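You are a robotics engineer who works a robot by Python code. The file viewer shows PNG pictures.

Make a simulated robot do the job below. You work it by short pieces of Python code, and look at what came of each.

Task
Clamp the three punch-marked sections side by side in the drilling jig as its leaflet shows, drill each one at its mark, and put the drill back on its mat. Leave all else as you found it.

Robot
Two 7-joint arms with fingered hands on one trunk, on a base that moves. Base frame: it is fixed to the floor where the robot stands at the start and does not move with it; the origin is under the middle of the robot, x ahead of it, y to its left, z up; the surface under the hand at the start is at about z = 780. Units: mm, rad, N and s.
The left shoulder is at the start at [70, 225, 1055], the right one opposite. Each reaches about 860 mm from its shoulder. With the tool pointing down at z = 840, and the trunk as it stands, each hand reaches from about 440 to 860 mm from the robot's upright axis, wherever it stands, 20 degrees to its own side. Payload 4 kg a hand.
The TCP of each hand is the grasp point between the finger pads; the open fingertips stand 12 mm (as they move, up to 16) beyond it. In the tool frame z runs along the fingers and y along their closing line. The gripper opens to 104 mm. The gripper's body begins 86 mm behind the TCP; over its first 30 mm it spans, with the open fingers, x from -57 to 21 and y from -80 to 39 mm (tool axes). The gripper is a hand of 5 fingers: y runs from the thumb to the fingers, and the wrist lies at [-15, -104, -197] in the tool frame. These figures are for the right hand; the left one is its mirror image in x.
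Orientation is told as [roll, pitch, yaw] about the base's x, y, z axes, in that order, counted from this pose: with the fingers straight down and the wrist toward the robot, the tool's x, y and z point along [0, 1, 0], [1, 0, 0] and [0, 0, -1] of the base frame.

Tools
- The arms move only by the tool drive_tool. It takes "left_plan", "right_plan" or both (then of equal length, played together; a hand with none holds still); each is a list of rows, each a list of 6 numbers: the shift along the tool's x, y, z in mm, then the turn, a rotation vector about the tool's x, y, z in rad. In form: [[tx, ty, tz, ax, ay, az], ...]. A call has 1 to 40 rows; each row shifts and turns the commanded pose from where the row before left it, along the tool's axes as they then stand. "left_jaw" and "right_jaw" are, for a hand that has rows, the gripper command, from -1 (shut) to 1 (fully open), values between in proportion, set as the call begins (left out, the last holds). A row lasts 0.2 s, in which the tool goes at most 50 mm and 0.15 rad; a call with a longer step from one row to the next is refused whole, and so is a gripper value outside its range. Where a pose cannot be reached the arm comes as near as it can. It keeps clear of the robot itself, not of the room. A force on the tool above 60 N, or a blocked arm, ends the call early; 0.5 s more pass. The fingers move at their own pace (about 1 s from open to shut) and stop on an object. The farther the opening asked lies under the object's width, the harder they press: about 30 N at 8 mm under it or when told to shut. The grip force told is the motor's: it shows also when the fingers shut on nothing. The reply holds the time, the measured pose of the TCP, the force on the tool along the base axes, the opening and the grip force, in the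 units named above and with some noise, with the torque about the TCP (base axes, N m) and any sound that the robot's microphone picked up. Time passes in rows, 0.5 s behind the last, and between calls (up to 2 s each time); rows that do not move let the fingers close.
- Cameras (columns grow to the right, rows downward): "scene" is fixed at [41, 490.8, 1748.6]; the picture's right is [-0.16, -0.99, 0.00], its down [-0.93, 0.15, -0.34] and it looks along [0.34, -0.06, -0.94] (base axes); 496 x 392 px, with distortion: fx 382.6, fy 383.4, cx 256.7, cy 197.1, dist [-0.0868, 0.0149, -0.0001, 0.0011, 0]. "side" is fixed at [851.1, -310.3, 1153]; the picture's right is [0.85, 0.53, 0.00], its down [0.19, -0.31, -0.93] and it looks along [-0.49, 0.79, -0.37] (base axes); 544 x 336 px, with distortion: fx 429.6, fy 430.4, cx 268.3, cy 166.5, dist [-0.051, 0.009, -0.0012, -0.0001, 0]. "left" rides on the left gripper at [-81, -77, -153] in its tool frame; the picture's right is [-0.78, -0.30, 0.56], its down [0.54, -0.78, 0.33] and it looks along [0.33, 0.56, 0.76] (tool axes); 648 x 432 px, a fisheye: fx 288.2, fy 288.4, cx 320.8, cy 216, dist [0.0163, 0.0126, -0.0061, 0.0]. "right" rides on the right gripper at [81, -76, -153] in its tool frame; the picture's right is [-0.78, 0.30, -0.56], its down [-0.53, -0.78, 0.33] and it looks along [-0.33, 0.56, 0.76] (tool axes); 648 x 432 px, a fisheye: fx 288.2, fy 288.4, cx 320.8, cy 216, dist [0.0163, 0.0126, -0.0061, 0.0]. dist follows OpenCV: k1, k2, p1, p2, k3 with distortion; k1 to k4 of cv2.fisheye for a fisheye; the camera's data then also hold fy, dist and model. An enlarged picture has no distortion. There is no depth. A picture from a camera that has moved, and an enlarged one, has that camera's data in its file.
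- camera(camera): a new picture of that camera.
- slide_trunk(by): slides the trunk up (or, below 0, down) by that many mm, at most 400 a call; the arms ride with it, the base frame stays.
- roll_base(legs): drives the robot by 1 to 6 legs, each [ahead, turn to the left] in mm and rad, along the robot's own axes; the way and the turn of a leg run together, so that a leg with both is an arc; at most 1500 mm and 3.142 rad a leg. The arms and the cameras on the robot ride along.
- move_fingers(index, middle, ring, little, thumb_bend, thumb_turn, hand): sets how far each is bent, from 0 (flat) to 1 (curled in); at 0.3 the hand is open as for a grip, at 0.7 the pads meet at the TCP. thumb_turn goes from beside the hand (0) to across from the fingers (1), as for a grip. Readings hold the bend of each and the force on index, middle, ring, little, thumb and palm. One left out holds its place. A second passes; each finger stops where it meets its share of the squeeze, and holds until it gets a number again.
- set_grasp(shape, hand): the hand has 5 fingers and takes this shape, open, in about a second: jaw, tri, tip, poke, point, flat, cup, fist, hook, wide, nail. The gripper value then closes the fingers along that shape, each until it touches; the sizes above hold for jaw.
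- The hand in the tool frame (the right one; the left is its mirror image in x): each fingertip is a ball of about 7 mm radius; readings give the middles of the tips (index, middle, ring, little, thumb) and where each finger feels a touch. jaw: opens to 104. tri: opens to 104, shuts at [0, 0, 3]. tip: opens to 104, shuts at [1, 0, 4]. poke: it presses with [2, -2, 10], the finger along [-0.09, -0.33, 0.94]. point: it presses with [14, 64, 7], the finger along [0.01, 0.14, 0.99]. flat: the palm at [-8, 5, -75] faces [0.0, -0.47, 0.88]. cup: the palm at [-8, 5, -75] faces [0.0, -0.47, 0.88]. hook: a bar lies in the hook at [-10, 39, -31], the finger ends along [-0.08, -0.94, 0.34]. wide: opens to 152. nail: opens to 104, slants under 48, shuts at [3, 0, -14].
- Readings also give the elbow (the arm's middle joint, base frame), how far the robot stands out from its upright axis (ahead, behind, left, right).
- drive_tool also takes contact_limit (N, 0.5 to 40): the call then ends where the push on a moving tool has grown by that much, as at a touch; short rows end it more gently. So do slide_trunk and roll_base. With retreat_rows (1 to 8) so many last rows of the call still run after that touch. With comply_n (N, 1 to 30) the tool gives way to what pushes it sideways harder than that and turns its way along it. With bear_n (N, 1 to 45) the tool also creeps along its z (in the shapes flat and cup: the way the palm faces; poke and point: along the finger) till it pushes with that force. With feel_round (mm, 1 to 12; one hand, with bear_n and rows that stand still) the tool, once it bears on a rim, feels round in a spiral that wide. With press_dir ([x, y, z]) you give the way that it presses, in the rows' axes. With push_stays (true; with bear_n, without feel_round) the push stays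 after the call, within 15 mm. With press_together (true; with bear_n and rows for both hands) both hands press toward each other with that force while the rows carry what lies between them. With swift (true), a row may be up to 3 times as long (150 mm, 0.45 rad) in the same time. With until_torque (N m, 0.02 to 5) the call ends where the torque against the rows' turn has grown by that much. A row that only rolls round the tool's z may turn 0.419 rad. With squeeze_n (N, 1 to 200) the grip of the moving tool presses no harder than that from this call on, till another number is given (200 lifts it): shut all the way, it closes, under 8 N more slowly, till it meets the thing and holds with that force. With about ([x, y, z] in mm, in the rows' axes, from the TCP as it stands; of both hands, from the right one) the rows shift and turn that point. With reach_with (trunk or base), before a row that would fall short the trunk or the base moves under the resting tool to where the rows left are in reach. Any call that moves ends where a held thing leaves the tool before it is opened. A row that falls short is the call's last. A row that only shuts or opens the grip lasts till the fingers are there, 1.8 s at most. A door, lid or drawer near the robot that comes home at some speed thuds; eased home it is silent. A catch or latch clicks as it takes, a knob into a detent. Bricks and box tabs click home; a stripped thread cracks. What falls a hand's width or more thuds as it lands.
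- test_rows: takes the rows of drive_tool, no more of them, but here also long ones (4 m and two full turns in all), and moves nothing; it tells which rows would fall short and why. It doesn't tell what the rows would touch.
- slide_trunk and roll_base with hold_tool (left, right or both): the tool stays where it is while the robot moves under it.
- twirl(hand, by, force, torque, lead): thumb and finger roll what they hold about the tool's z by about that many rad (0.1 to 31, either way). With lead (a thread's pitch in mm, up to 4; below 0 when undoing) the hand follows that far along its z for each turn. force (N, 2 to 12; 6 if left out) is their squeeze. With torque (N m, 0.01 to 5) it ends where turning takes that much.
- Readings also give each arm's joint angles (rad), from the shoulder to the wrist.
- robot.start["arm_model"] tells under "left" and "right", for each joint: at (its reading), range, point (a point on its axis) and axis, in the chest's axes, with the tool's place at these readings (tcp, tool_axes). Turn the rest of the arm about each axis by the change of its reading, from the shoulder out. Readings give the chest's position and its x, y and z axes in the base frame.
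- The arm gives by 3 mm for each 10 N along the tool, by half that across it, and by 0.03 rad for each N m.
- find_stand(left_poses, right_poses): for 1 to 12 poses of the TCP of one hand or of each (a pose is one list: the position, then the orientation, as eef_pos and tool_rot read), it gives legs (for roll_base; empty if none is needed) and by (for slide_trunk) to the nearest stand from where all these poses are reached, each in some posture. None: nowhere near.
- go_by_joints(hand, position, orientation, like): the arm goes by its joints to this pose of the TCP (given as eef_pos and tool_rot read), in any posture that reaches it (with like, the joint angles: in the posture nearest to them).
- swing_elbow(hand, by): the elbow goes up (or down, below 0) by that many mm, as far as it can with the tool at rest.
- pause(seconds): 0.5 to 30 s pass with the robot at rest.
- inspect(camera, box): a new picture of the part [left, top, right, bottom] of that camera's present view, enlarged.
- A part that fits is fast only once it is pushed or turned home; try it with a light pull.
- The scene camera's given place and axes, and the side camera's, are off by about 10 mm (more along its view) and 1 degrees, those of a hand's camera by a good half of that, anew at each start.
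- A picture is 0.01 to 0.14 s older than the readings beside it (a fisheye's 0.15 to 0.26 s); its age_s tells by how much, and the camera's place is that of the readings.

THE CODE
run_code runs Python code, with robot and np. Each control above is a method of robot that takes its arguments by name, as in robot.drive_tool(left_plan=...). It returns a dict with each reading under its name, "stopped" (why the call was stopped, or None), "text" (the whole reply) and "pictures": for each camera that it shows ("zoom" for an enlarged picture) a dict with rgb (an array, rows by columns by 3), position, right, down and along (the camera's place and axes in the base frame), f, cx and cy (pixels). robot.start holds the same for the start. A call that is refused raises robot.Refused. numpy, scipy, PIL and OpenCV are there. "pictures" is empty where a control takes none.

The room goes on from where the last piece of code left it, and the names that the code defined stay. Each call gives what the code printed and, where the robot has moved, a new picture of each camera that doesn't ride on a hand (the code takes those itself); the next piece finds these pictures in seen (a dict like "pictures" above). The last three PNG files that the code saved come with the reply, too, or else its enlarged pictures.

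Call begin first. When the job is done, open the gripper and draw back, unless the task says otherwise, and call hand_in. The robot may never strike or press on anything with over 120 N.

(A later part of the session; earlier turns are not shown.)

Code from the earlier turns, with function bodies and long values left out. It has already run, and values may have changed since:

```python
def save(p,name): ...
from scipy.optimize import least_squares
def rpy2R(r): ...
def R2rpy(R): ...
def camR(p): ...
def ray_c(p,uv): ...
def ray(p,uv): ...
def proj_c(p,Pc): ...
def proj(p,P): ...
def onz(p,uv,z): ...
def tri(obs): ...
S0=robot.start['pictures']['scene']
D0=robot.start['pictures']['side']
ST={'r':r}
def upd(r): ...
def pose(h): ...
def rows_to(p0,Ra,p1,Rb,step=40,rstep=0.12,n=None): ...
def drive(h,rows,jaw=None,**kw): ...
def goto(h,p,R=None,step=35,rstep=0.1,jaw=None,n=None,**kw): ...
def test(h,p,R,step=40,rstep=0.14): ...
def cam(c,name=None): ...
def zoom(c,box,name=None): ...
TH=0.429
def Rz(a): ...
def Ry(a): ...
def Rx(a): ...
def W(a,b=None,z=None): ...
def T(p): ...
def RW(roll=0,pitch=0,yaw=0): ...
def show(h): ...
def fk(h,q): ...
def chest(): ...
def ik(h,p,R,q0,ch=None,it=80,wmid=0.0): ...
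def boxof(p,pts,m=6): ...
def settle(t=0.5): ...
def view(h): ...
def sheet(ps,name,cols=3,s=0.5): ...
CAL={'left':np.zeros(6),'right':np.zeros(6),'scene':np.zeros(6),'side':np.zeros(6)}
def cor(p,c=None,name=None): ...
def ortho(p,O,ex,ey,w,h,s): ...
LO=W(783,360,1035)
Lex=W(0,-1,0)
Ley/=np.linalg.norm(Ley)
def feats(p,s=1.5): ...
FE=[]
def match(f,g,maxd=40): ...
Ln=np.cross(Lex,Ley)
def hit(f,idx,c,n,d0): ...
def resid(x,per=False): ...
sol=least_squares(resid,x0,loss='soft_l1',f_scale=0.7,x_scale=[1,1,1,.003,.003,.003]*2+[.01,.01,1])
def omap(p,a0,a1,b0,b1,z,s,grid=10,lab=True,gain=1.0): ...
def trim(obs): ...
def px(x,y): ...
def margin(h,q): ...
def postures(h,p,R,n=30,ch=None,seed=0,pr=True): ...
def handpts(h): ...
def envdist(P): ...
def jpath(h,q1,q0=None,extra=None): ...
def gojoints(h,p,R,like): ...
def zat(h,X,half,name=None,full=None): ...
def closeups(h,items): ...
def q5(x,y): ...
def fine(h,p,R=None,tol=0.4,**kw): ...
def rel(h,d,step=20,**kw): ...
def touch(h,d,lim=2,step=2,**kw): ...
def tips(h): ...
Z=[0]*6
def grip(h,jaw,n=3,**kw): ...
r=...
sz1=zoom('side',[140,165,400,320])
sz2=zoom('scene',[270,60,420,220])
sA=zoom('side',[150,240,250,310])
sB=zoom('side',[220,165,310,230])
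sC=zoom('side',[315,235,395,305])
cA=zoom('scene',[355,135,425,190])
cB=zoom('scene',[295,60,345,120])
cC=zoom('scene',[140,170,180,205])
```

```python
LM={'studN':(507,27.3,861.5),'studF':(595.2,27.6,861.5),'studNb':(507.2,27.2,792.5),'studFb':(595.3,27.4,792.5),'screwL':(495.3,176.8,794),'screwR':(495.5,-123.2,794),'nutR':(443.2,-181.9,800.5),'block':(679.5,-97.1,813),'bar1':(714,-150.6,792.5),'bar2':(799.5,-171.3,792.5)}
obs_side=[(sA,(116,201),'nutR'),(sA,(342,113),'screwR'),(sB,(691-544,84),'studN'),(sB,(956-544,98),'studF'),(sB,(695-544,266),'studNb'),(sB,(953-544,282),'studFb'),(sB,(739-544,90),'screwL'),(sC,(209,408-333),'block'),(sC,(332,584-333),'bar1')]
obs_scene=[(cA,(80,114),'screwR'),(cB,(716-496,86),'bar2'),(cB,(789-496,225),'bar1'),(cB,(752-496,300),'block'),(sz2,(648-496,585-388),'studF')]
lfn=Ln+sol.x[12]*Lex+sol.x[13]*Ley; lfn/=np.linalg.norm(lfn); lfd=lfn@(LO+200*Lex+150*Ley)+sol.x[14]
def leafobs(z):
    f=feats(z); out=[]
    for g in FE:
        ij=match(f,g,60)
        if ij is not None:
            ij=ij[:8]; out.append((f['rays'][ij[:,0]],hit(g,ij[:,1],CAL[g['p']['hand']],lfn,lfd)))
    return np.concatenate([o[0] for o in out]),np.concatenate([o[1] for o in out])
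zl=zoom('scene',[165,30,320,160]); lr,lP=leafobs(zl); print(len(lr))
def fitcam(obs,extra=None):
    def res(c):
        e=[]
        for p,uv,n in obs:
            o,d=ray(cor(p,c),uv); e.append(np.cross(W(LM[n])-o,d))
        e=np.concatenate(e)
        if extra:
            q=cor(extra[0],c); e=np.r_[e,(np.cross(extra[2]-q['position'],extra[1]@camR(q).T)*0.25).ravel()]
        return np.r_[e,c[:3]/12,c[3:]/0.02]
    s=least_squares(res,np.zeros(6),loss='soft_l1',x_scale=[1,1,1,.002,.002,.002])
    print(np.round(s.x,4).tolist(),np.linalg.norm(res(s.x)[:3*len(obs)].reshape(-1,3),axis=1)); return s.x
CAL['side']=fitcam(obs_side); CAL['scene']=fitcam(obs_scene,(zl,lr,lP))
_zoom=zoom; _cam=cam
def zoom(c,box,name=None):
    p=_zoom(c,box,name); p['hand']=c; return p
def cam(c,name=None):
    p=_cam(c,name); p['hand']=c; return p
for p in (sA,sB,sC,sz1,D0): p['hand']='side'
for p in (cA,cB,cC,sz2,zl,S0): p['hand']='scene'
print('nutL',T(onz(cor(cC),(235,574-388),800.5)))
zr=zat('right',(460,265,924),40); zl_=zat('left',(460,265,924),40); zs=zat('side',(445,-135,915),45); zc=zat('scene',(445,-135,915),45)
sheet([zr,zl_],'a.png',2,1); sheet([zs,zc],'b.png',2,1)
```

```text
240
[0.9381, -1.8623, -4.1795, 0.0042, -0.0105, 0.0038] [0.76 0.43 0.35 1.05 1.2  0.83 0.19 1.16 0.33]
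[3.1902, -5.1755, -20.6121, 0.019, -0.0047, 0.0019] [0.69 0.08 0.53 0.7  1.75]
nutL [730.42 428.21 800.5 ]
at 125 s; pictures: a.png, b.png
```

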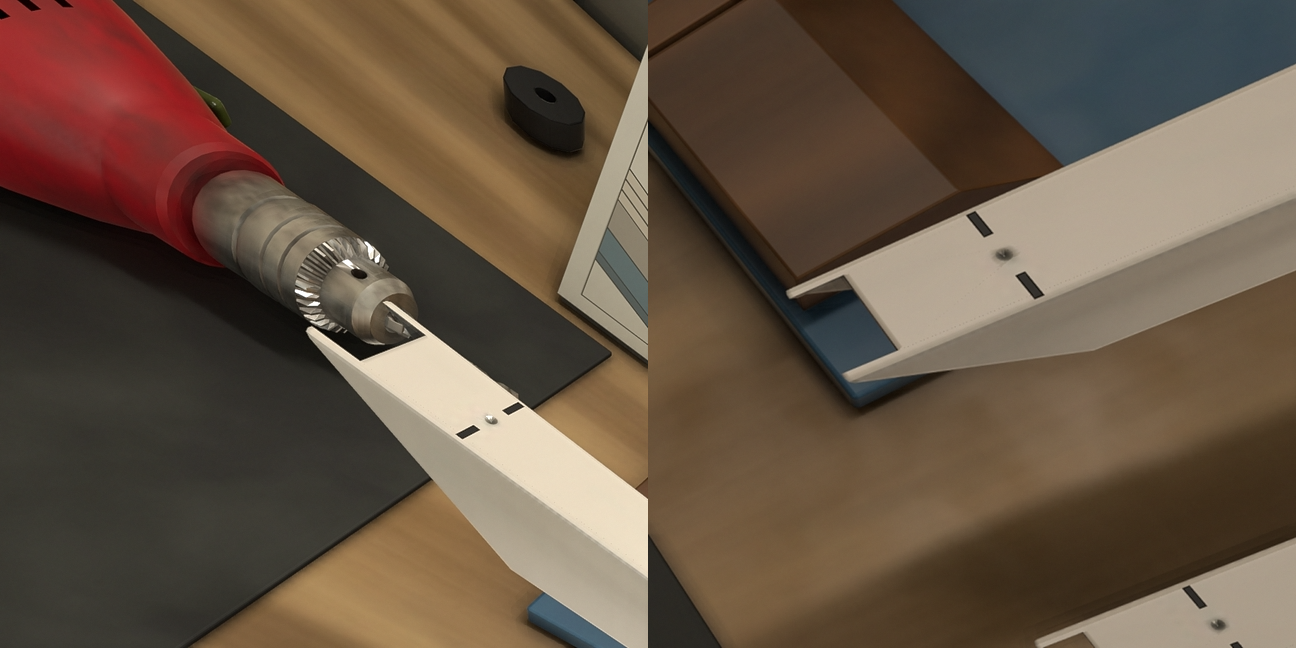

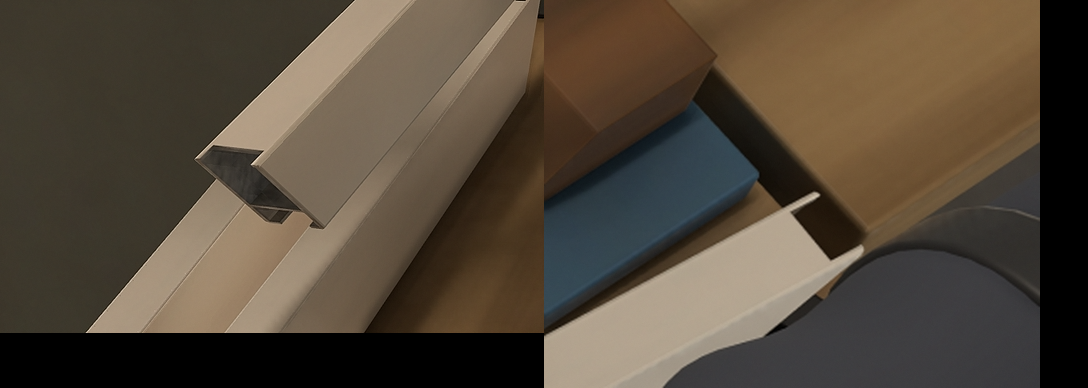

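```python
def tr(*obs):
    X,e=tri([(cor(p),uv) for p,uv in obs]); return T(X),e
mk=tr((zr,(491,419)),(zl_,(1005-648,254))); lf=tr((zr,(384,303)),(zl_,(788-648,293))); ln=tr((zr,(308,329)),(zl_,(844-648,378)))
rf=tr((zs,(253,164)),(zc,(818-544,194))); rn=tr((zs,(196,158)),(zc,(862-544,246)))
for n,x in zip('mk lf ln rf rn'.split(),(mk,lf,ln,rf,rn)): print(n,*x)
show('right')
```

```text
mk [461.27 252.12 928.74] [0.0, 0.0]
lf [471.  279.1 929.4] [0.5, 0.5]
ln [455.42 280.48 929.54] [0.3, 0.3]
rf [ 441.6  -138.45  917.23] [0.3, 0.3]
rn [ 426.01 -137.51  917.73] [0.6, 0.6]
right T [451.71  93.7  913.6 ] rpyT [-0.003, 0.005, -0.022] F [ 0.17  0.36 -1.6 ] Tq [0.07 0.   0.  ] gap 11.8 ff [11.4, 4.2, 2.3, 0.3, 18.1, 0.1] q [0.888, -0.183, -1.501, 1.447, 0.234, -1.637, 1.503] elb [ 320.68 -226.41 1093.4 ]
at 125 s; pictures: none, as the robot has not moved
```

```python
def frameT(h):
    p,R=pose(h); return T(p),Rz(-TH)@R
def sec_in_hand(h,Lend,Rend):
    Lend=np.array(Lend,float);Rend=np.array(Rend,float)
    y=(Lend-Rend)/np.linalg.norm(Lend-Rend); x=np.cross(y,[0,0,1]); x/=np.linalg.norm(x); Ro=np.array([x,y,np.cross(x,y)]).T
    p,R=frameT(h); return R.T@((Lend+Rend)/2-p),R.T@Ro
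def tool_for(G,c,Ro=np.eye(3)):
    R=Ro@G[1].T; return W(np.array(c,float)-R@G[0]),Rz(TH)@R
G=sec_in_hand('right',(lf[0]+ln[0])/2,(rf[0]+rn[0])/2); print(G)
p,R=tool_for(G,(529,26.5,922)); goto('right',p,R,step=15); fine('right',p,R)
p,R=tool_for(G,(529,26.5,860)); goto('right',p,R,step=8,contact_limit=3); fine('right',p,R); show('right')
cam('right','a.png'); zoom('side',[150,120,350,320],'b.png');
```

```text
(array([-22.89,  -2.74,  -9.79]), array([[-0.05,  1.  , -0.03],
       [ 1.  ,  0.05, -0.01],
       [-0.  , -0.03, -1.  ]]))
  err 2.2 0.006
  err 2.6 0.004
  err 4.0 0.002
right T [529.97  48.44 850.9 ] rpyT [-0.031, 0.007, 0.052] F [-0.42 -0.91 -1.9 ] Tq [ 0.08 -0.   -0.01] gap 10.7 ff [11.4, 4.3, 2.3, 0.1, 17.9, 0.0] q [0.935, -0.098, -1.553, 1.211, 0.307, -1.297, 1.386] elb [ 333.31 -255.06 1104.9 ]
at 133 s; pictures: scene, side, a.png, b.png
```

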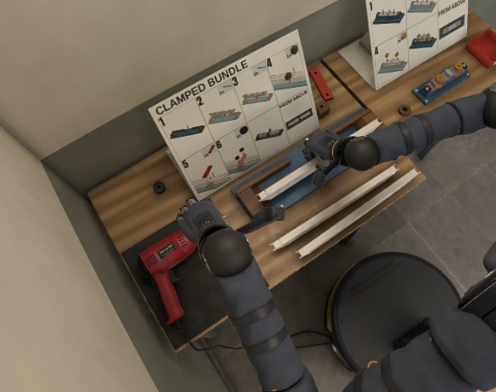

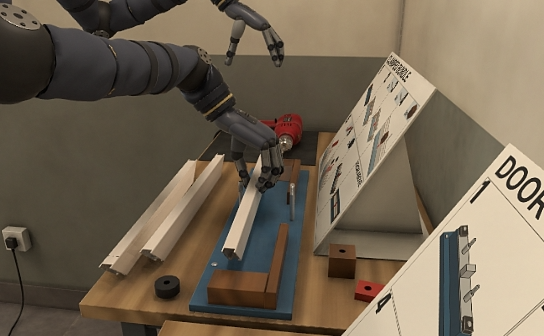

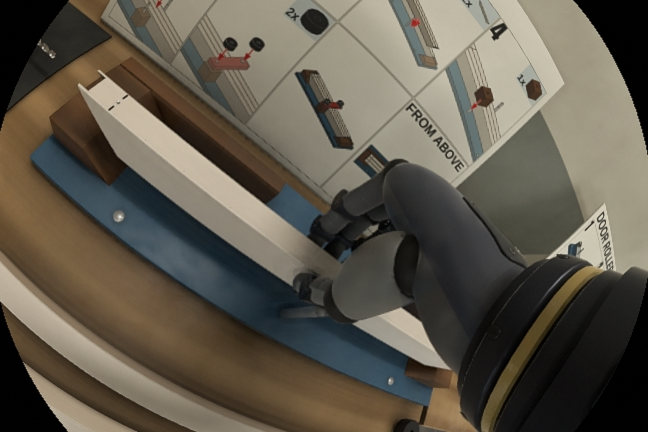

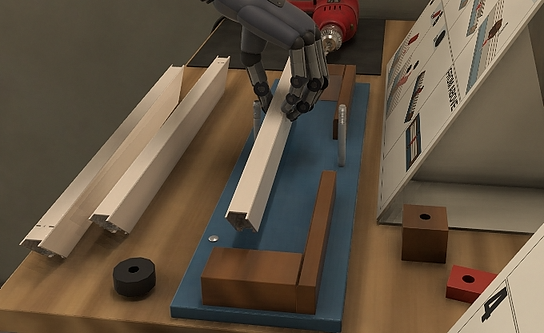

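```python
r=touch('right',(0,0,-32),4,2); show('right'); r=settle(); print(r['right_mean force'],r['right_touch'] if 'right_touch' in r else None); print(np.array(r['right_fingertips']))
cam('right','a.png'); zoom('side',[170,150,320,310],'b.png');
```

```text
STOPPED: stopped in row 16 (right hand): the force on the tool changed by as much as was asked; the commanded pose now lies on the row's line, as far along as the tool got
right T [528.87  49.39 824.  ] rpyT [-0.037, 0.003, 0.045] F [-0.71  1.09 -1.4 ] Tq [-0.02 -0.01 -0.04] gap 11.0 ff [12.3, 3.4, 2.0, 1.3, 18.0, 0.0] q [0.909, -0.122, -1.59, 1.131, 0.284, -1.237, 1.412] elb [ 322.6  -246.75 1097.  ]
[-0.07, 0.2, -1.08] [[6.2, 9.0, 4.5], [-11.1, 8.0, 3.9], [-27.6, 7.7, 0.0], [-42.4, 6.4, -7.3], [-0.9, -9.0, 2.9]]
[[  6.4  12.4   3.6]
 [-10.7  13.7   3.5]
 [-28.1  13.   -0.3]
 [-42.8   9.2 -12. ]
 [  0.7 -14.    2.8]]
at 138 s; pictures: scene, side, a.png, b.png
```

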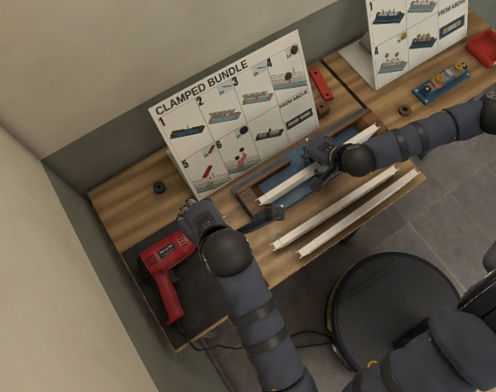

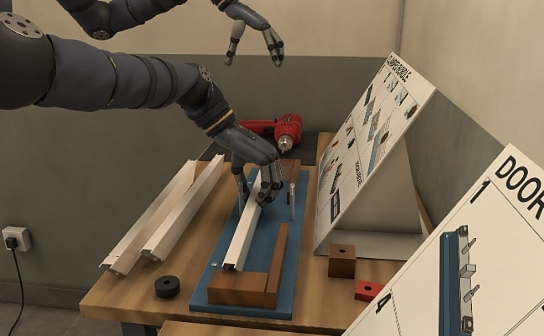

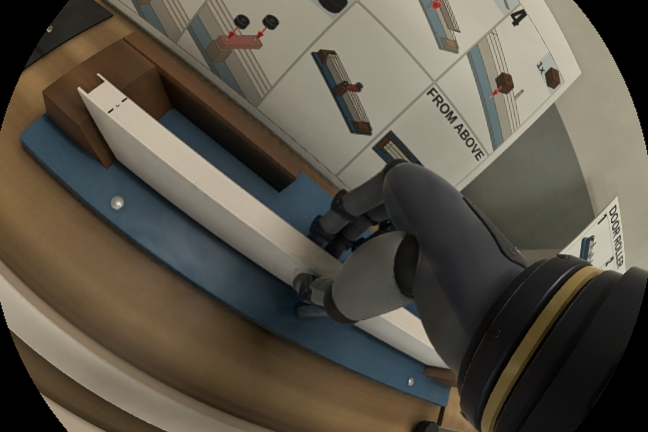

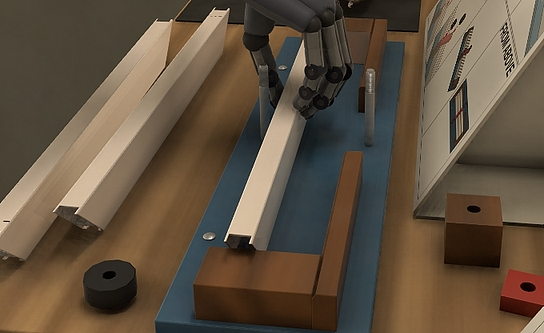

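```python
touch('right',(0,0,-1.5),4,0.5); show('right')
grip('right',-0.5,4); show('right')
r=rel('right',(0,0,30),6,contact_limit=3); 
if not r['stopped']: rel('right',(0,0,50),15)
r=upd(robot.set_grasp(shape='poke',hand='right')); print(np.array(r['right_fingertips']),r['right_bend']); 
goto('right',W(495,-10,900),RW(0,-0.5,0)); show('right'); print(tips('right'))
cam('right','a.png'); zoom('side',[120,90,340,310],'b.png');
```

```text
right T [528.56  49.2  823.7 ] rpyT [-0.037, 0.002, 0.044] F [-0.03 -0.54  1.6 ] Tq [-0.08 -0.02  0.02] gap 11.0 ff [12.2, 3.5, 2.1, 2.0, 18.3, 0.0] q [0.908, -0.122, -1.59, 1.129, 0.281, -1.237, 1.412] elb [ 322.6  -246.75 1097.  ]
right T [529.18  49.35 822.4 ] rpyT [-0.035, 0.003, 0.044] F [ 0.28 -0.35  0.2 ] Tq [0.01 0.03 0.03] gap 24.5 ff [0.0, 0.0, 0.0, 0.0, 0.0, 0.0] q [0.906, -0.124, -1.59, 1.126, 0.281, -1.232, 1.414] elb [ 324.67 -246.05 1097.3 ]
[[  1.    5.1   4.4]
 [ -9.4  -3.  -43.1]
 [-25.2  -7.  -49.1]
 [-39.6  -8.4 -55.6]
 [ 11.9   0.2 -39.1]] [0.67, 0.9, 0.92, 0.93, 1.0, 0.92]
right T [494.94  -9.65 900.3 ] rpyT [0.007, -0.504, -0.003] F [-0.2  -0.68  0.2 ] Tq [-0.    0.02  0.03] gap 0.3 ff [0.0, 0.0, 0.0, 0.0, 0.0, 0.0] q [0.902, 0.124, -1.792, 1.691, -0.274, -1.585, 1.773] elb [ 321.06 -326.32 1090.2 ]
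[[496.17  -7.93 897.45]
 [469.68 -19.6  939.41]
 [462.53 -34.63 944.85]
 [457.74 -46.67 950.36]
 [472.05  -3.76 933.97]]
at 146 s; pictures: scene, side, a.png, b.png
```

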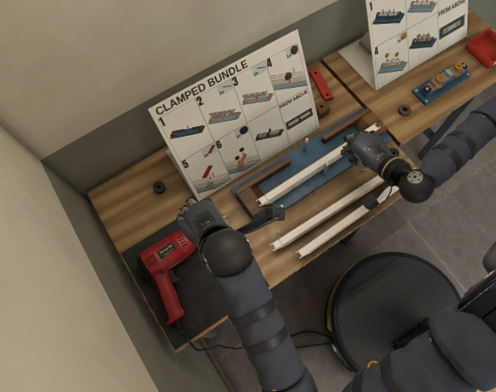

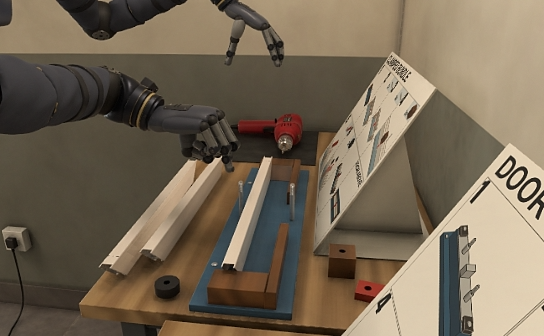

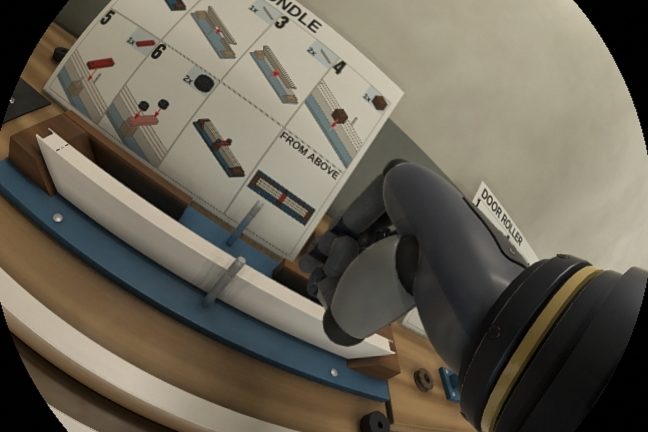

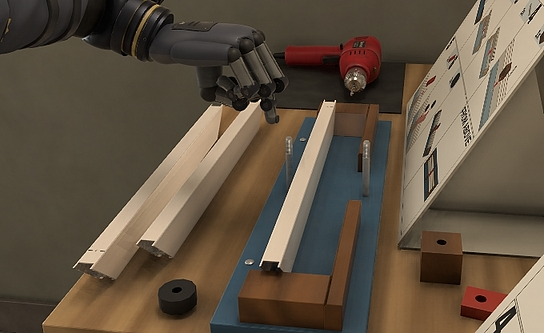

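```python
r=goto('right',W(496,-12,840),RW(0,-0.5,0),step=12,contact_limit=3)
r=touch('right',(0,0,-28),2.5,3); show('right'); print(tips('right')[0])
if not r['stopped']:
    r=touch('right',(64,0,0),5,2.5); show('right'); print(tips('right')[0], r.get('right_touch'))
cam('right','a.png'); zoom('side',[170,130,340,310],'b.png');
```

```text
right T [496.25 -11.35 810.3 ] rpyT [-0.006, -0.494, 0.001] F [-0.25  0.66  0.6 ] Tq [-0.    0.02  0.02] gap 0.3 ff [0.0, 0.0, 0.1, 0.0, 0.0, 0.0] q [0.784, 0.073, -1.855, 1.412, -0.377, -1.424, 1.901] elb [ 293.45 -310.94 1059.2 ]
[496.09  -9.67 806.8 ]
STOPPED: stopped in row 26 (right hand): the force on the tool changed by as much as was asked; the commanded pose now lies on the row's line, as far along as the tool got
right T [556.62 -11.58 811.8 ] rpyT [-0.006, -0.494, 0.003] F [-4.37 -0.42 -0.5 ] Tq [0.   0.   0.03] gap 0.3 ff [5.0, 0.0, 0.0, 0.0, 0.0, 0.1] q [0.848, 0.031, -1.826, 1.237, -0.314, -1.262, 1.904] elb [ 310.28 -297.96 1075.9 ]
[555.7   -8.79 809.7 ] [[5.3, 6.1, 3.7], None, None, None, None]
at 157 s; pictures: scene, side, a.png, b.png
```

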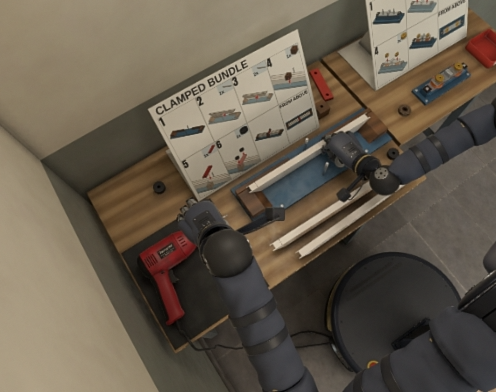

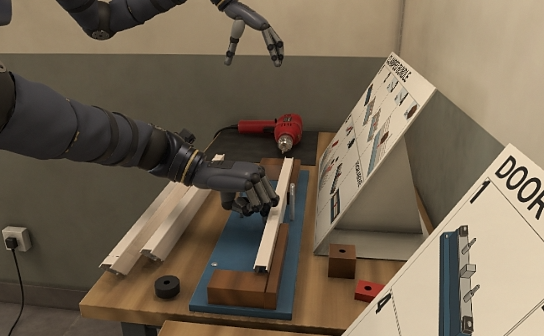

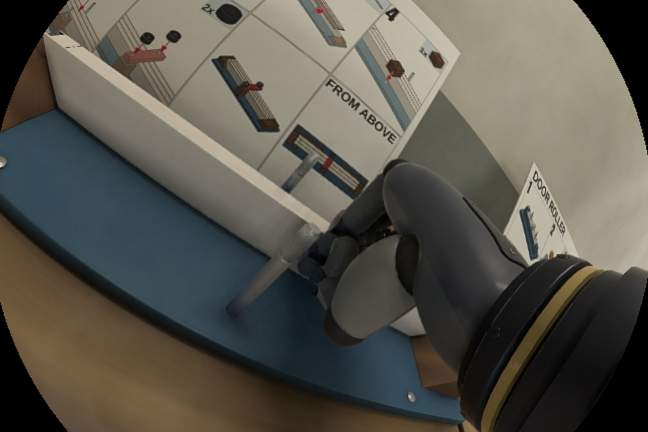

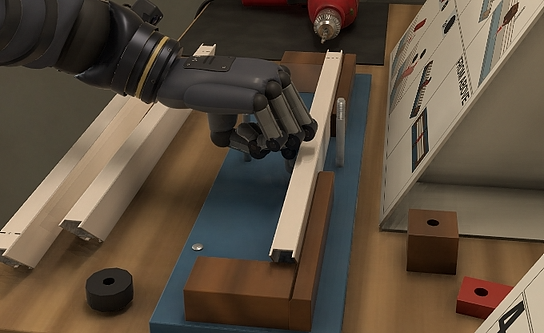

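```python
rel('right',(-14,-3,0),5); rel('right',(0,0,90),15)
goto('right',W(480,-120,940),RW(0,0,0)); upd(robot.set_grasp(shape='jaw',hand='right'))
goto('left',W(500,300,950),RW(0,0,0)); settle()
def ends(z=821,a0=340,a1=600):
    fl=cam('left'); fr=cam('right')
    zl=zat('left',((a0+a1)/2,235,z),(a1-a0)/2+10,None,fl); zr=zat('right',((a0+a1)/2,-160,z),(a1-a0)/2+10,None,fr)
    return zl,zr
zl1,zr1=ends(821,345,425); zl2,zr2=ends(833,515,600)
sheet([omap(zl1,345,425,205,285,821,6,10),omap(zr1,345,425,-200,-120,821,6,10)],'a.png',2,1)
sheet([omap(zl2,515,600,175,255,833,6,10),omap(zr2,515,600,-205,-125,833,6,10)],'b.png',2,1)
print(T(cor(zl1)['position']),T(cor(zr1)['position']))
```

```text
err 3.2 0.006
[ 429.1   225.29 1094.29] [ 396.99  -42.45 1096.54]
at 168 s; pictures: scene, side, a.png, b.png
```

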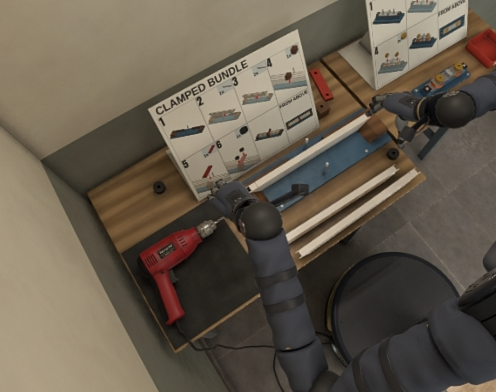

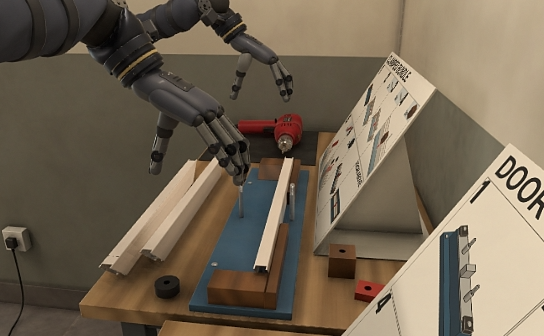

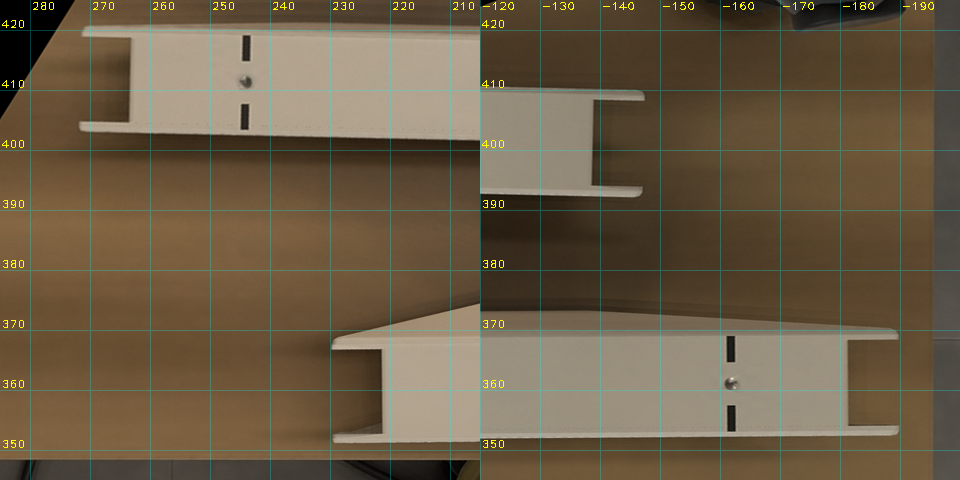

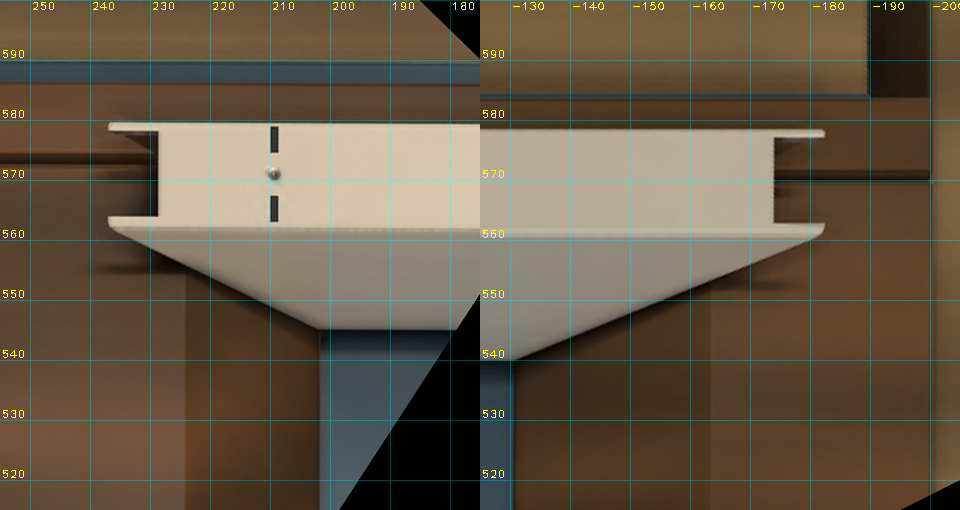

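```python
goto('left',W(470,380,1010),RW(0,0,0))
goto('right',W(410,86,900),RW(0,0,-0.0),jaw=-0.48)
fine('right',W(407.5,86,840),RW(0,0,-0.0)); show('right')
r=touch('right',(0,0,-23),3,3); show('right')
def zto(h,z,lim=3):
    p,_=frameT(h); return touch(h,(0,0,z-p[2]),lim,1)
if not r['stopped']:
    zto('right',816.5)
    r=grip('right',-1,5,squeeze_n=20); show('right'); print(np.array(r['right_fingertips']),r['right_touch'])
    rel('right',(0,0,12),4); r=settle(); show('right'); print(r['right_mean force'])
zoom('side',[80,120,320,320],'b.png');
```

```text
err 3.5 0.003
  err 2.6 0.008
  err 2.1 0.003
right T [407.6   84.29 839.9 ] rpyT [-0.001, -0.003, 0.001] F [ 0.31 -0.03 -0.6 ] Tq [ 0.02 -0.01  0.  ] gap 25.2 ff [0.0, 0.0, 0.1, 0.0, 0.0, 0.0] q [0.766, -0.141, -1.637, 1.44, 0.126, -1.55, 1.604] elb [ 293.72 -238.49 1060.8 ]
right T [407.9   85.91 816.5 ] rpyT [-0.001, -0.002, 0.001] F [ 0.38  0.59 -0.1 ] Tq [-0.01 -0.03  0.05] gap 25.2 ff [0.0, 0.1, 0.0, 0.0, 0.0, 0.1] q [0.7, -0.147, -1.614, 1.377, 0.058, -1.497, 1.578] elb [ 277.7  -237.43 1050.2 ]
right T [407.15  84.28 817.9 ] rpyT [-0.002, -0.004, 0.004] F [-0.17 -0.36  1.9 ] Tq [-0.   -0.03  0.04] gap 11.5 ff [9.8, 5.1, 3.7, 0.1, 18.7, 0.0] q [0.7, -0.145, -1.614, 1.379, 0.056, -1.496, 1.578] elb [ 278.05 -235.94 1048.6 ]
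[[  6.2  13.8   3.5]
 [-11.9  12.4   4.3]
 [-25.8  12.3   0.4]
 [-42.8  10.2 -12. ]
 [ -0.4 -14.3   2.7]] [[6.7, 9.2, 3.5], [-10.9, 8.3, 3.9], [-26.4, 7.1, 0.4], None, [-0.2, -9.7, 2.1]]
right T [407.66  86.35 828.4 ] rpyT [-0.0, -0.002, 0.0] F [ 0.39  0.37 -1.9 ] Tq [0.06 0.03 0.03] gap 11.3 ff [11.5, 5.1, 3.3, 0.1, 19.7, 0.0] q [0.71, -0.141, -1.599, 1.412, 0.065, -1.525, 1.566] elb [ 280.02 -239.81 1051.3 ]
[0.15, 0.02, -1.47]
at 182 s; pictures: scene, side, b.png
```

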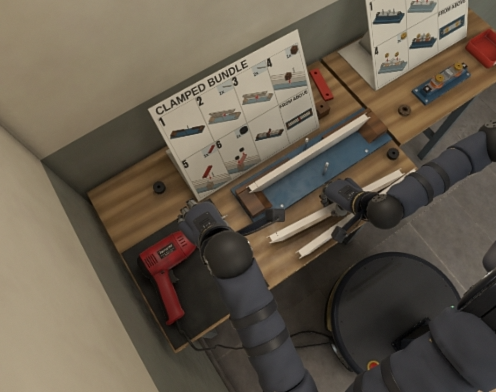

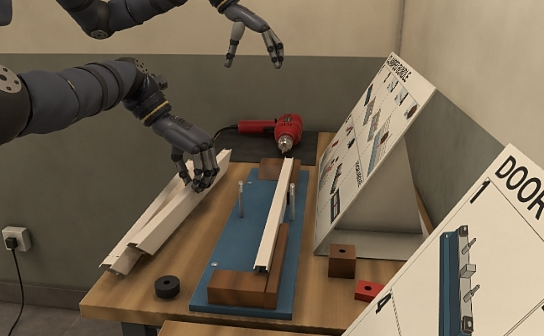

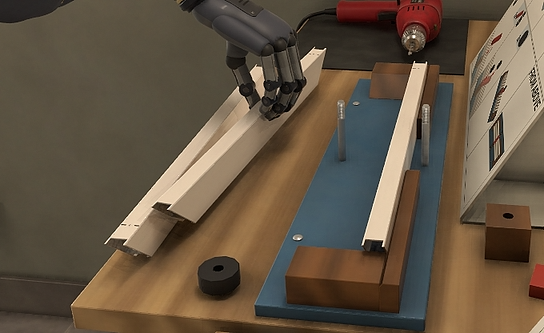

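```python
rel('right',(0,0,30),8); goto('right',W(450,90,918),RW(0,0,0.06),step=12); settle(); show('right')
zr=zat('right',(450,260,915),42); zl_=zat('left',(450,260,915),42); zs=zat('side',(450,-140,905),45); zc=zat('scene',(450,-140,915),45)
sheet([zr,zl_],'a.png',2,1); sheet([zs,zc],'b.png',2,1)
```

```text
right T [450.81  89.82 916.1 ] rpyT [0.001, 0.004, 0.061] F [-1.05  0.59 -1.2 ] Tq [ 0.03 -0.   -0.03] gap 11.3 ff [10.4, 5.7, 3.9, 0.0, 19.9, 0.0] q [0.909, -0.141, -1.51, 1.506, 0.265, -1.599, 1.452] elb [ 324.74 -238.93 1097.1 ]
at 186 s; pictures: scene, side, a.png, b.png
```

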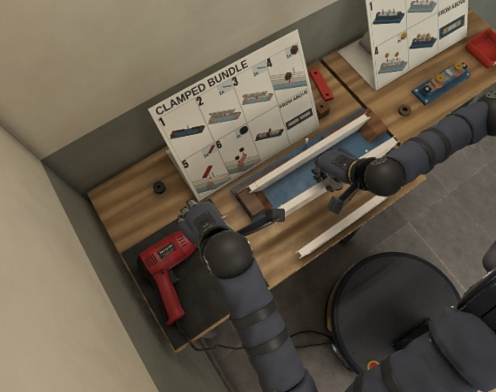

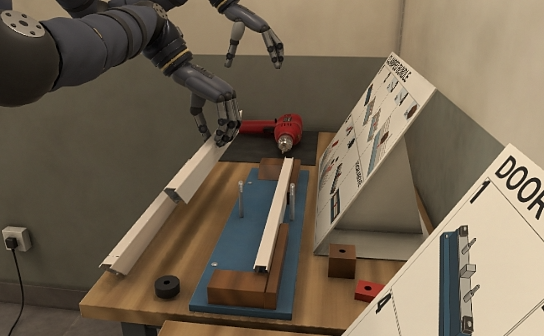

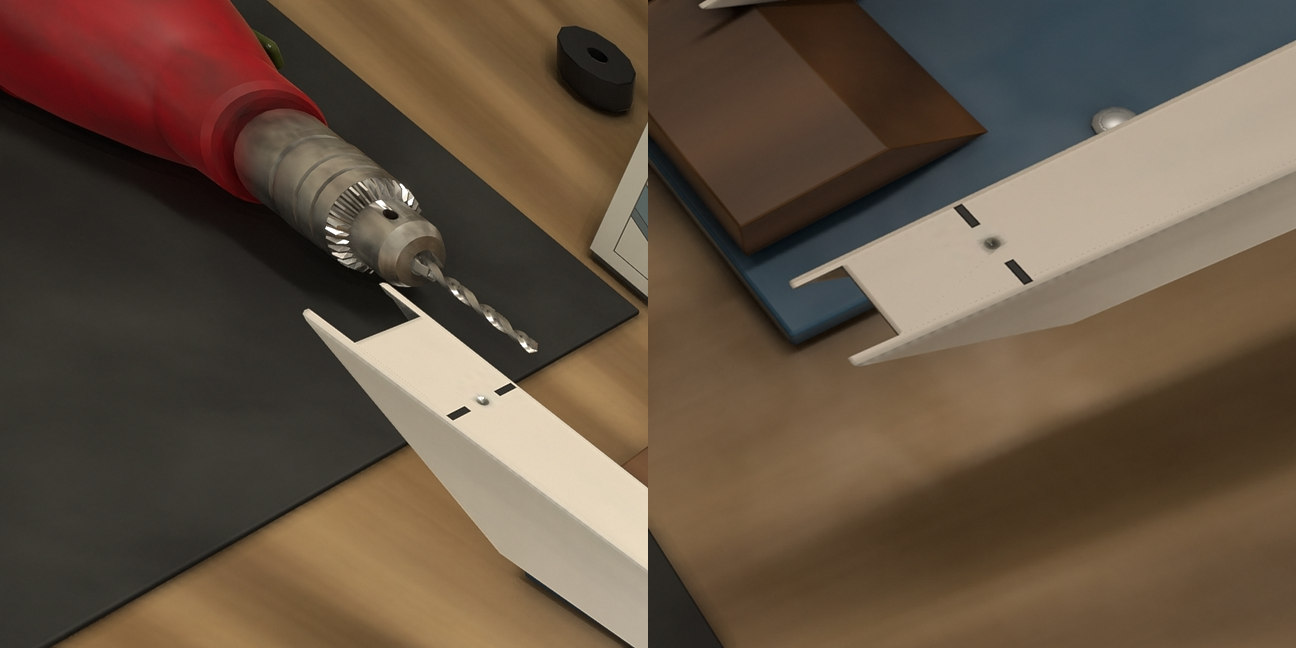

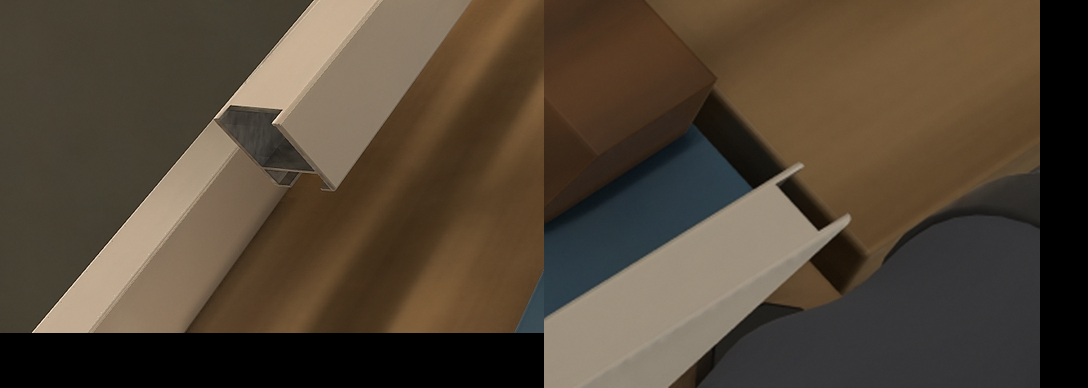

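```python
lf=tr((zr,(381,286)),(zl_,(791-648,283))); ln=tr((zr,(305,312)),(zl_,(850-648,359))); lb=tr((zr,(500,552)),(zl_,(1072-648,323)))
rf=tr((zs,(275,124)),(zc,(802-544,165))); rn=tr((zs,(215,120)),(zc,(849-544,215)))
for n,x in zip('lf ln lb rf rn'.split(),(lf,ln,lb,rf,rn)): print(n,*x)
G=sec_in_hand('right',(lf[0]+ln[0])/2,(rf[0]+rn[0])/2); print(G)
p,R=tool_for(G,(527,27,920)); goto('right',p,R,step=15); fine('right',p,R)
p,R=tool_for(G,(527,27,850)); r=goto('right',p,R,step=8,contact_limit=3)
if not r['stopped']: fine('right',p,R)
show('right')
cam('right','a.png'); zoom('side',[170,150,320,310],'b.png');
```

```text
lf [460.52 274.46 923.87] [0.2, 0.2]
ln [445.04 274.8  924.43] [0.1, 0.1]
lb [442.74 237.29 884.63] [0.2, 0.2]
rf [ 453.37 -143.53  918.41] [0.1, 0.1]
rn [ 437.62 -143.56  918.75] [0.5, 0.5]
(array([-24.12,  -3.17,  -5.28]), array([[-0.08,  1.  , -0.01],
       [ 1.  ,  0.08, -0.01],
       [-0.  , -0.01, -1.  ]]))
  err 2.2 0.003
  err 2.1 0.008
right T [527.81  51.41 844.8 ] rpyT [-0.013, 0.004, 0.08] F [ 0.05 -0.13 -1.6 ] Tq [ 0.01 -0.    0.01] gap 10.7 ff [10.1, 4.8, 3.0, 0.0, 17.9, 0.0] q [0.932, -0.084, -1.566, 1.223, 0.309, -1.258, 1.382] elb [ 329.17 -258.33 1099.7 ]
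at 194 s; pictures: scene, side, a.png, b.png
```

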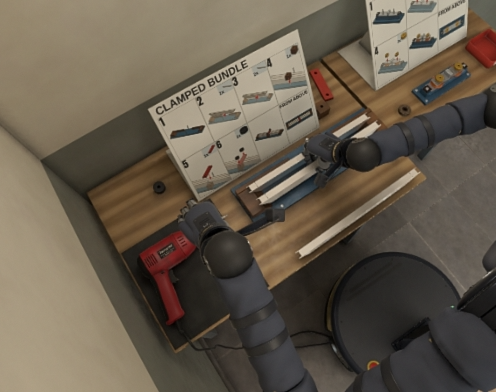

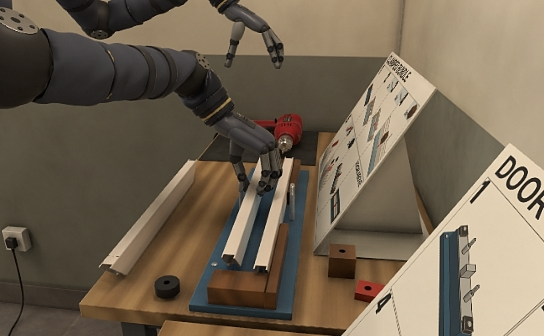

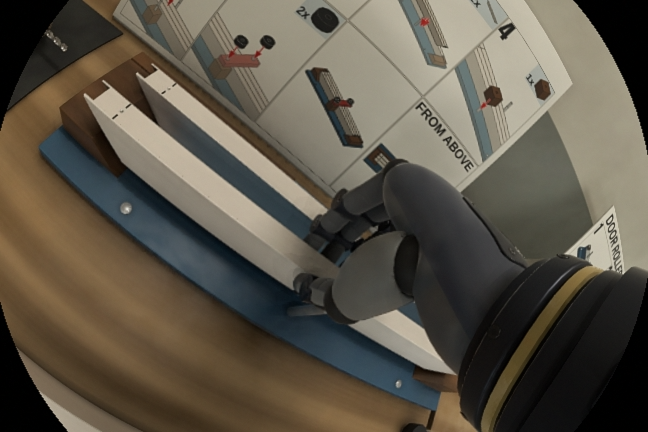

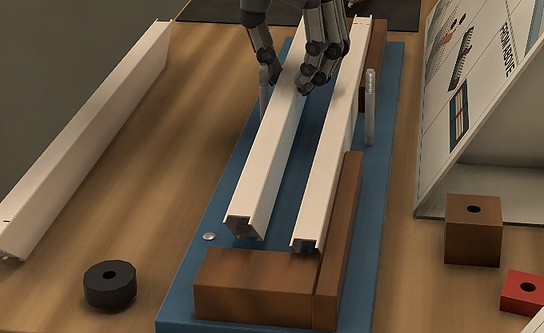

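```python
r=touch('right',(0,0,-20),4,1.5); show('right'); r=settle(); print(r['right_mean force'],r.get('right_touch'))
zto('right',827.2,4); show('right'); r=settle(); print(r['right_mean force'],r.get('right_touch'))
cam('right','a.png'); zoom('side',[170,150,320,310],'b.png');
```

```text
STOPPED: stopped in row 14 (right hand): the force on the tool changed by as much as was asked; the commanded pose now lies on the row's line, as far along as the tool got
right T [526.14  51.84 828.1 ] rpyT [-0.013, 0.004, 0.08] F [-0.07 -1.84  0.8 ] Tq [ 0.01 -0.04  0.01] gap 10.7 ff [10.0, 4.8, 3.3, 0.1, 18.0, 0.0] q [0.908, -0.096, -1.573, 1.176, 0.286, -1.222, 1.386] elb [ 325.3  -255.02 1096.  ]
[0.11, -0.57, 0.61] [[6.6, 9.2, 4.5], [-11.2, 8.1, 3.4], [-27.1, 7.0, 0.3], None, [-0.5, -9.0, 1.7]]
right T [526.29  50.24 828.6 ] rpyT [-0.016, 0.006, 0.08] F [ 0.74 -0.56  1.2 ] Tq [ 0.01 -0.02 -0.04] gap 10.8 ff [11.6, 4.4, 2.8, 0.0, 18.3, 0.0] q [0.908, -0.093, -1.573, 1.18, 0.286, -1.223, 1.386] elb [ 327.61 -257.18 1095.5 ]
[0.48, -0.18, 0.74] [[6.6, 9.3, 4.4], [-10.8, 7.5, 4.0], [-26.7, 7.2, -0.3], None, [0.2, -9.7, 3.6]]
at 199 s; pictures: scene, side, a.png, b.png
```

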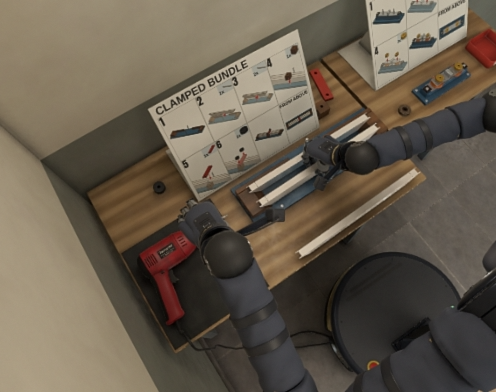

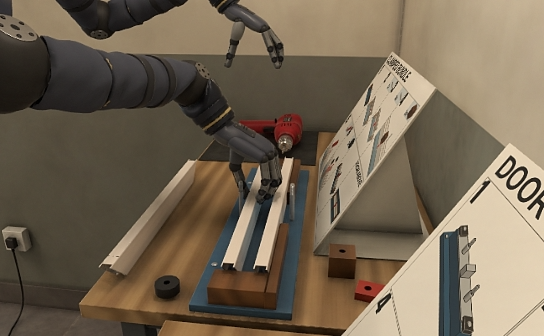

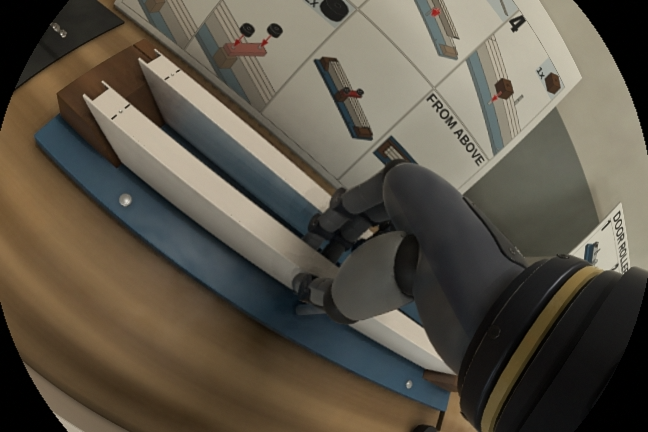

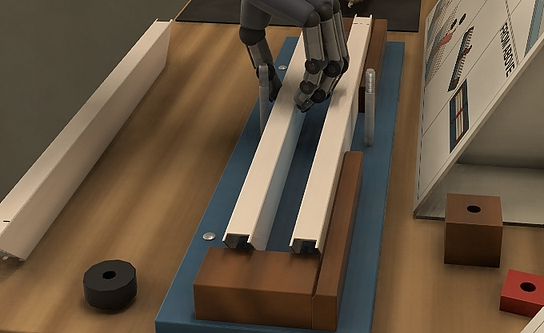

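```python
r=grip('right',-0.58,4); show('right'); print(r.get('right_touch'))
r=rel('right',(0,0,24),4,contact_limit=3); show('right')
def push_sec(a_start,a_max,lim=5):
    goto('right',W(a_start,-12,900),RW(0,-0.5,0))
    r=goto('right',W(a_start,-12,840),RW(0,-0.5,0),step=12,contact_limit=3)
    if r['stopped']: return
    r=touch('right',(0,0,-28),2.5,3); print(tips('right')[0])
    if r['stopped']: return
    r=touch('right',(a_max-a_start,0,0),lim,2); show('right'); print(tips('right')[0], r.get('right_touch'))
if not r['stopped']:
    rel('right',(0,0,50),15); upd(robot.set_grasp(shape='poke',hand='right'))
    push_sec(494,543)
cam('right','a.png'); zoom('side',[170,130,340,310],'b.png');
```

```text
right T [523.28  50.62 829.3 ] rpyT [-0.013, 0.005, 0.077] F [-4.78 -1.55  2.2 ] Tq [-0.02 -0.09 -0.09] gap 20.8 ff [0.4, 5.7, 0.0, 0.1, 0.0, 0.1] q [0.904, -0.094, -1.574, 1.182, 0.281, -1.227, 1.391] elb [ 325.89 -255.18 1094.  ]
[None, [-10.7, 37.9, -4.2], None, None, None]
right T [526.54  49.35 851.7 ] rpyT [-0.013, 0.006, 0.08] F [ 1.33  0.49 -0.7 ] Tq [ 0.03 -0.    0.  ] gap 21.2 ff [0.1, 0.1, 0.0, 0.1, 0.0, 0.1] q [0.93, -0.075, -1.545, 1.248, 0.305, -1.281, 1.368] elb [ 333.05 -265.72 1102.3 ]
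[492.51 -11.62 809.91]
right T [538.42 -10.74 813.5 ] rpyT [-0.003, -0.495, 0.003] F [-4.11 -0.32 -0.8 ] Tq [ 0.03  0.03 -0.01] gap 0.0 ff [3.8, 0.1, 0.0, 0.0, 0.1, 0.1] q [0.819, 0.054, -1.808, 1.306, -0.346, -1.309, 1.883] elb [ 305.95 -304.78 1066.3 ]
[536.47  -7.75 810.16] [[6.4, 5.3, 3.1], None, None, None, None]
at 218 s; pictures: scene, side, a.png, b.png
```

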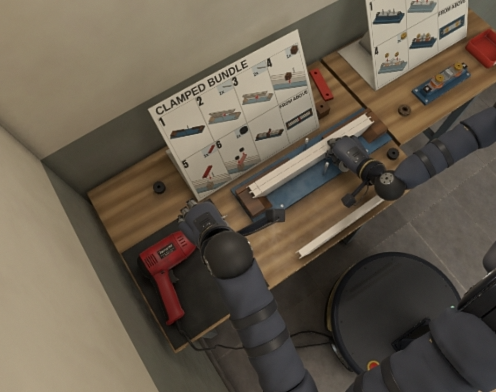

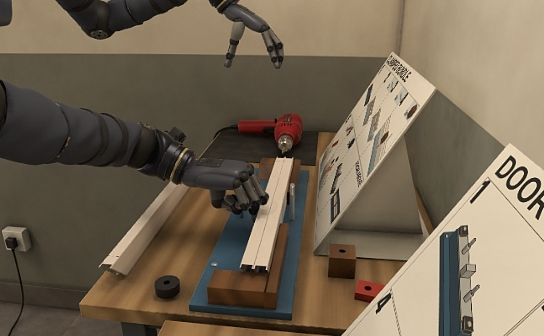

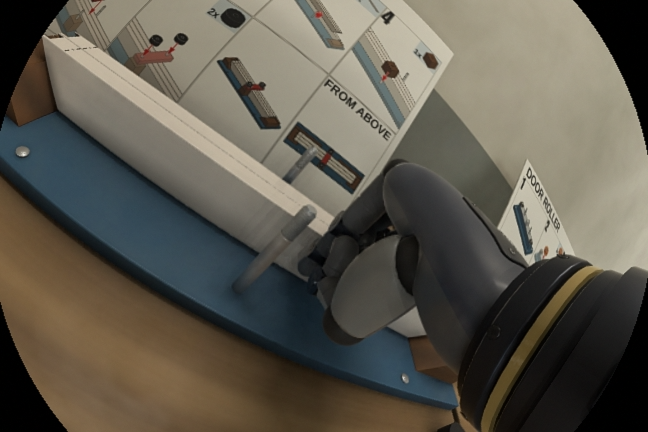

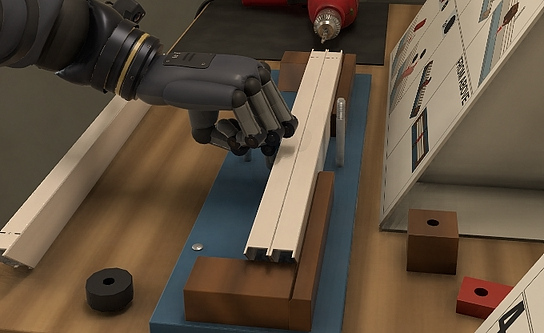

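```python
r=touch('right',(2,0,0),4,0.5); print(tips('right')[0],r['right_force'])
rel('right',(-14,-3,0),5); rel('right',(0,0,100),15)
goto('right',W(420,-20,930),RW(0,0,0)); upd(robot.set_grasp(shape='jaw',hand='right')); grip('right',-0.4)
def path_rows(h,wps,step=35,rstep=0.12):
    p0,Ra=pose(h); rows=[]
    for p,R in wps:
        rows+=rows_to(p0,Ra,np.array(p),R,step,rstep); p0,Ra=np.array(p),R
    return rows
rows=path_rows('right',[(W(400,-20,920),RW(0,0,1.57)),(W(361,-5,900),RW(0,0,3.1)),(W(361,-5,817),RW(0,0,3.1))],rstep=0.14)
print(len(rows),robot.test_rows(right_plan=rows)['text'])
```

```text
STOPPED: stopped in row 4 (right hand): the force on the tool changed by as much as was asked; the commanded pose now lies on the row's line, as far along as the tool got
[538.66  -8.98 810.05] [-6.2, -3.8, -2.0]
  err 4.1 0.009
26 every row is in reach
right fingertips at the last pose, as now bent (base frame): [[308.0, 133.0, 813.0], [302.0, 148.0, 812.0], [296.0, 163.0, 816.0], [288.0, 177.0, 828.0], [349.0, 155.0, 813.0]]
at 227 s; pictures: scene, side
```

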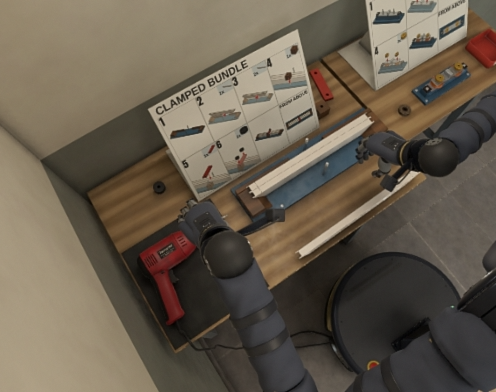

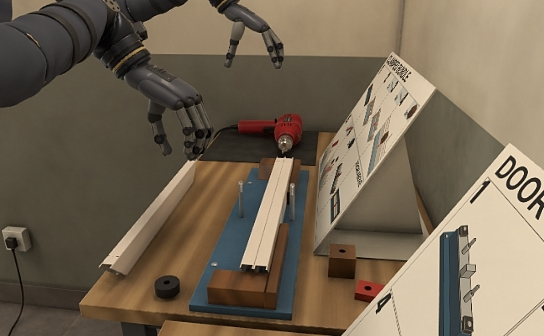

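```python
goto('right',W(400,-20,920),RW(0,0,1.57)); goto('right',W(361,-5,900),RW(0,0,3.0)); 
fine('right',W(360.6,-5,842),RW(0,0,np.pi+0.04)); show('right')
cam('right','a.png'); zoom('side',[40,100,280,320],'b.png');
```

```text
err 2.6 0.005
  err 2.3 0.007
right T [360.61  -4.73 842.8 ] rpyT [0.001, -0.003, -3.102] F [ 0.07 -0.8  -0.3 ] Tq [-0.05 -0.02  0.02] gap 31.4 ff [0.0, 0.1, 0.0, 0.1, 0.0, 0.0] q [1.051, -0.089, -1.682, 1.1, 1.721, -1.564, -2.026] elb [ 352.69 -260.29 1134.4 ]
at 236 s; pictures: scene, side, a.png, b.png
```

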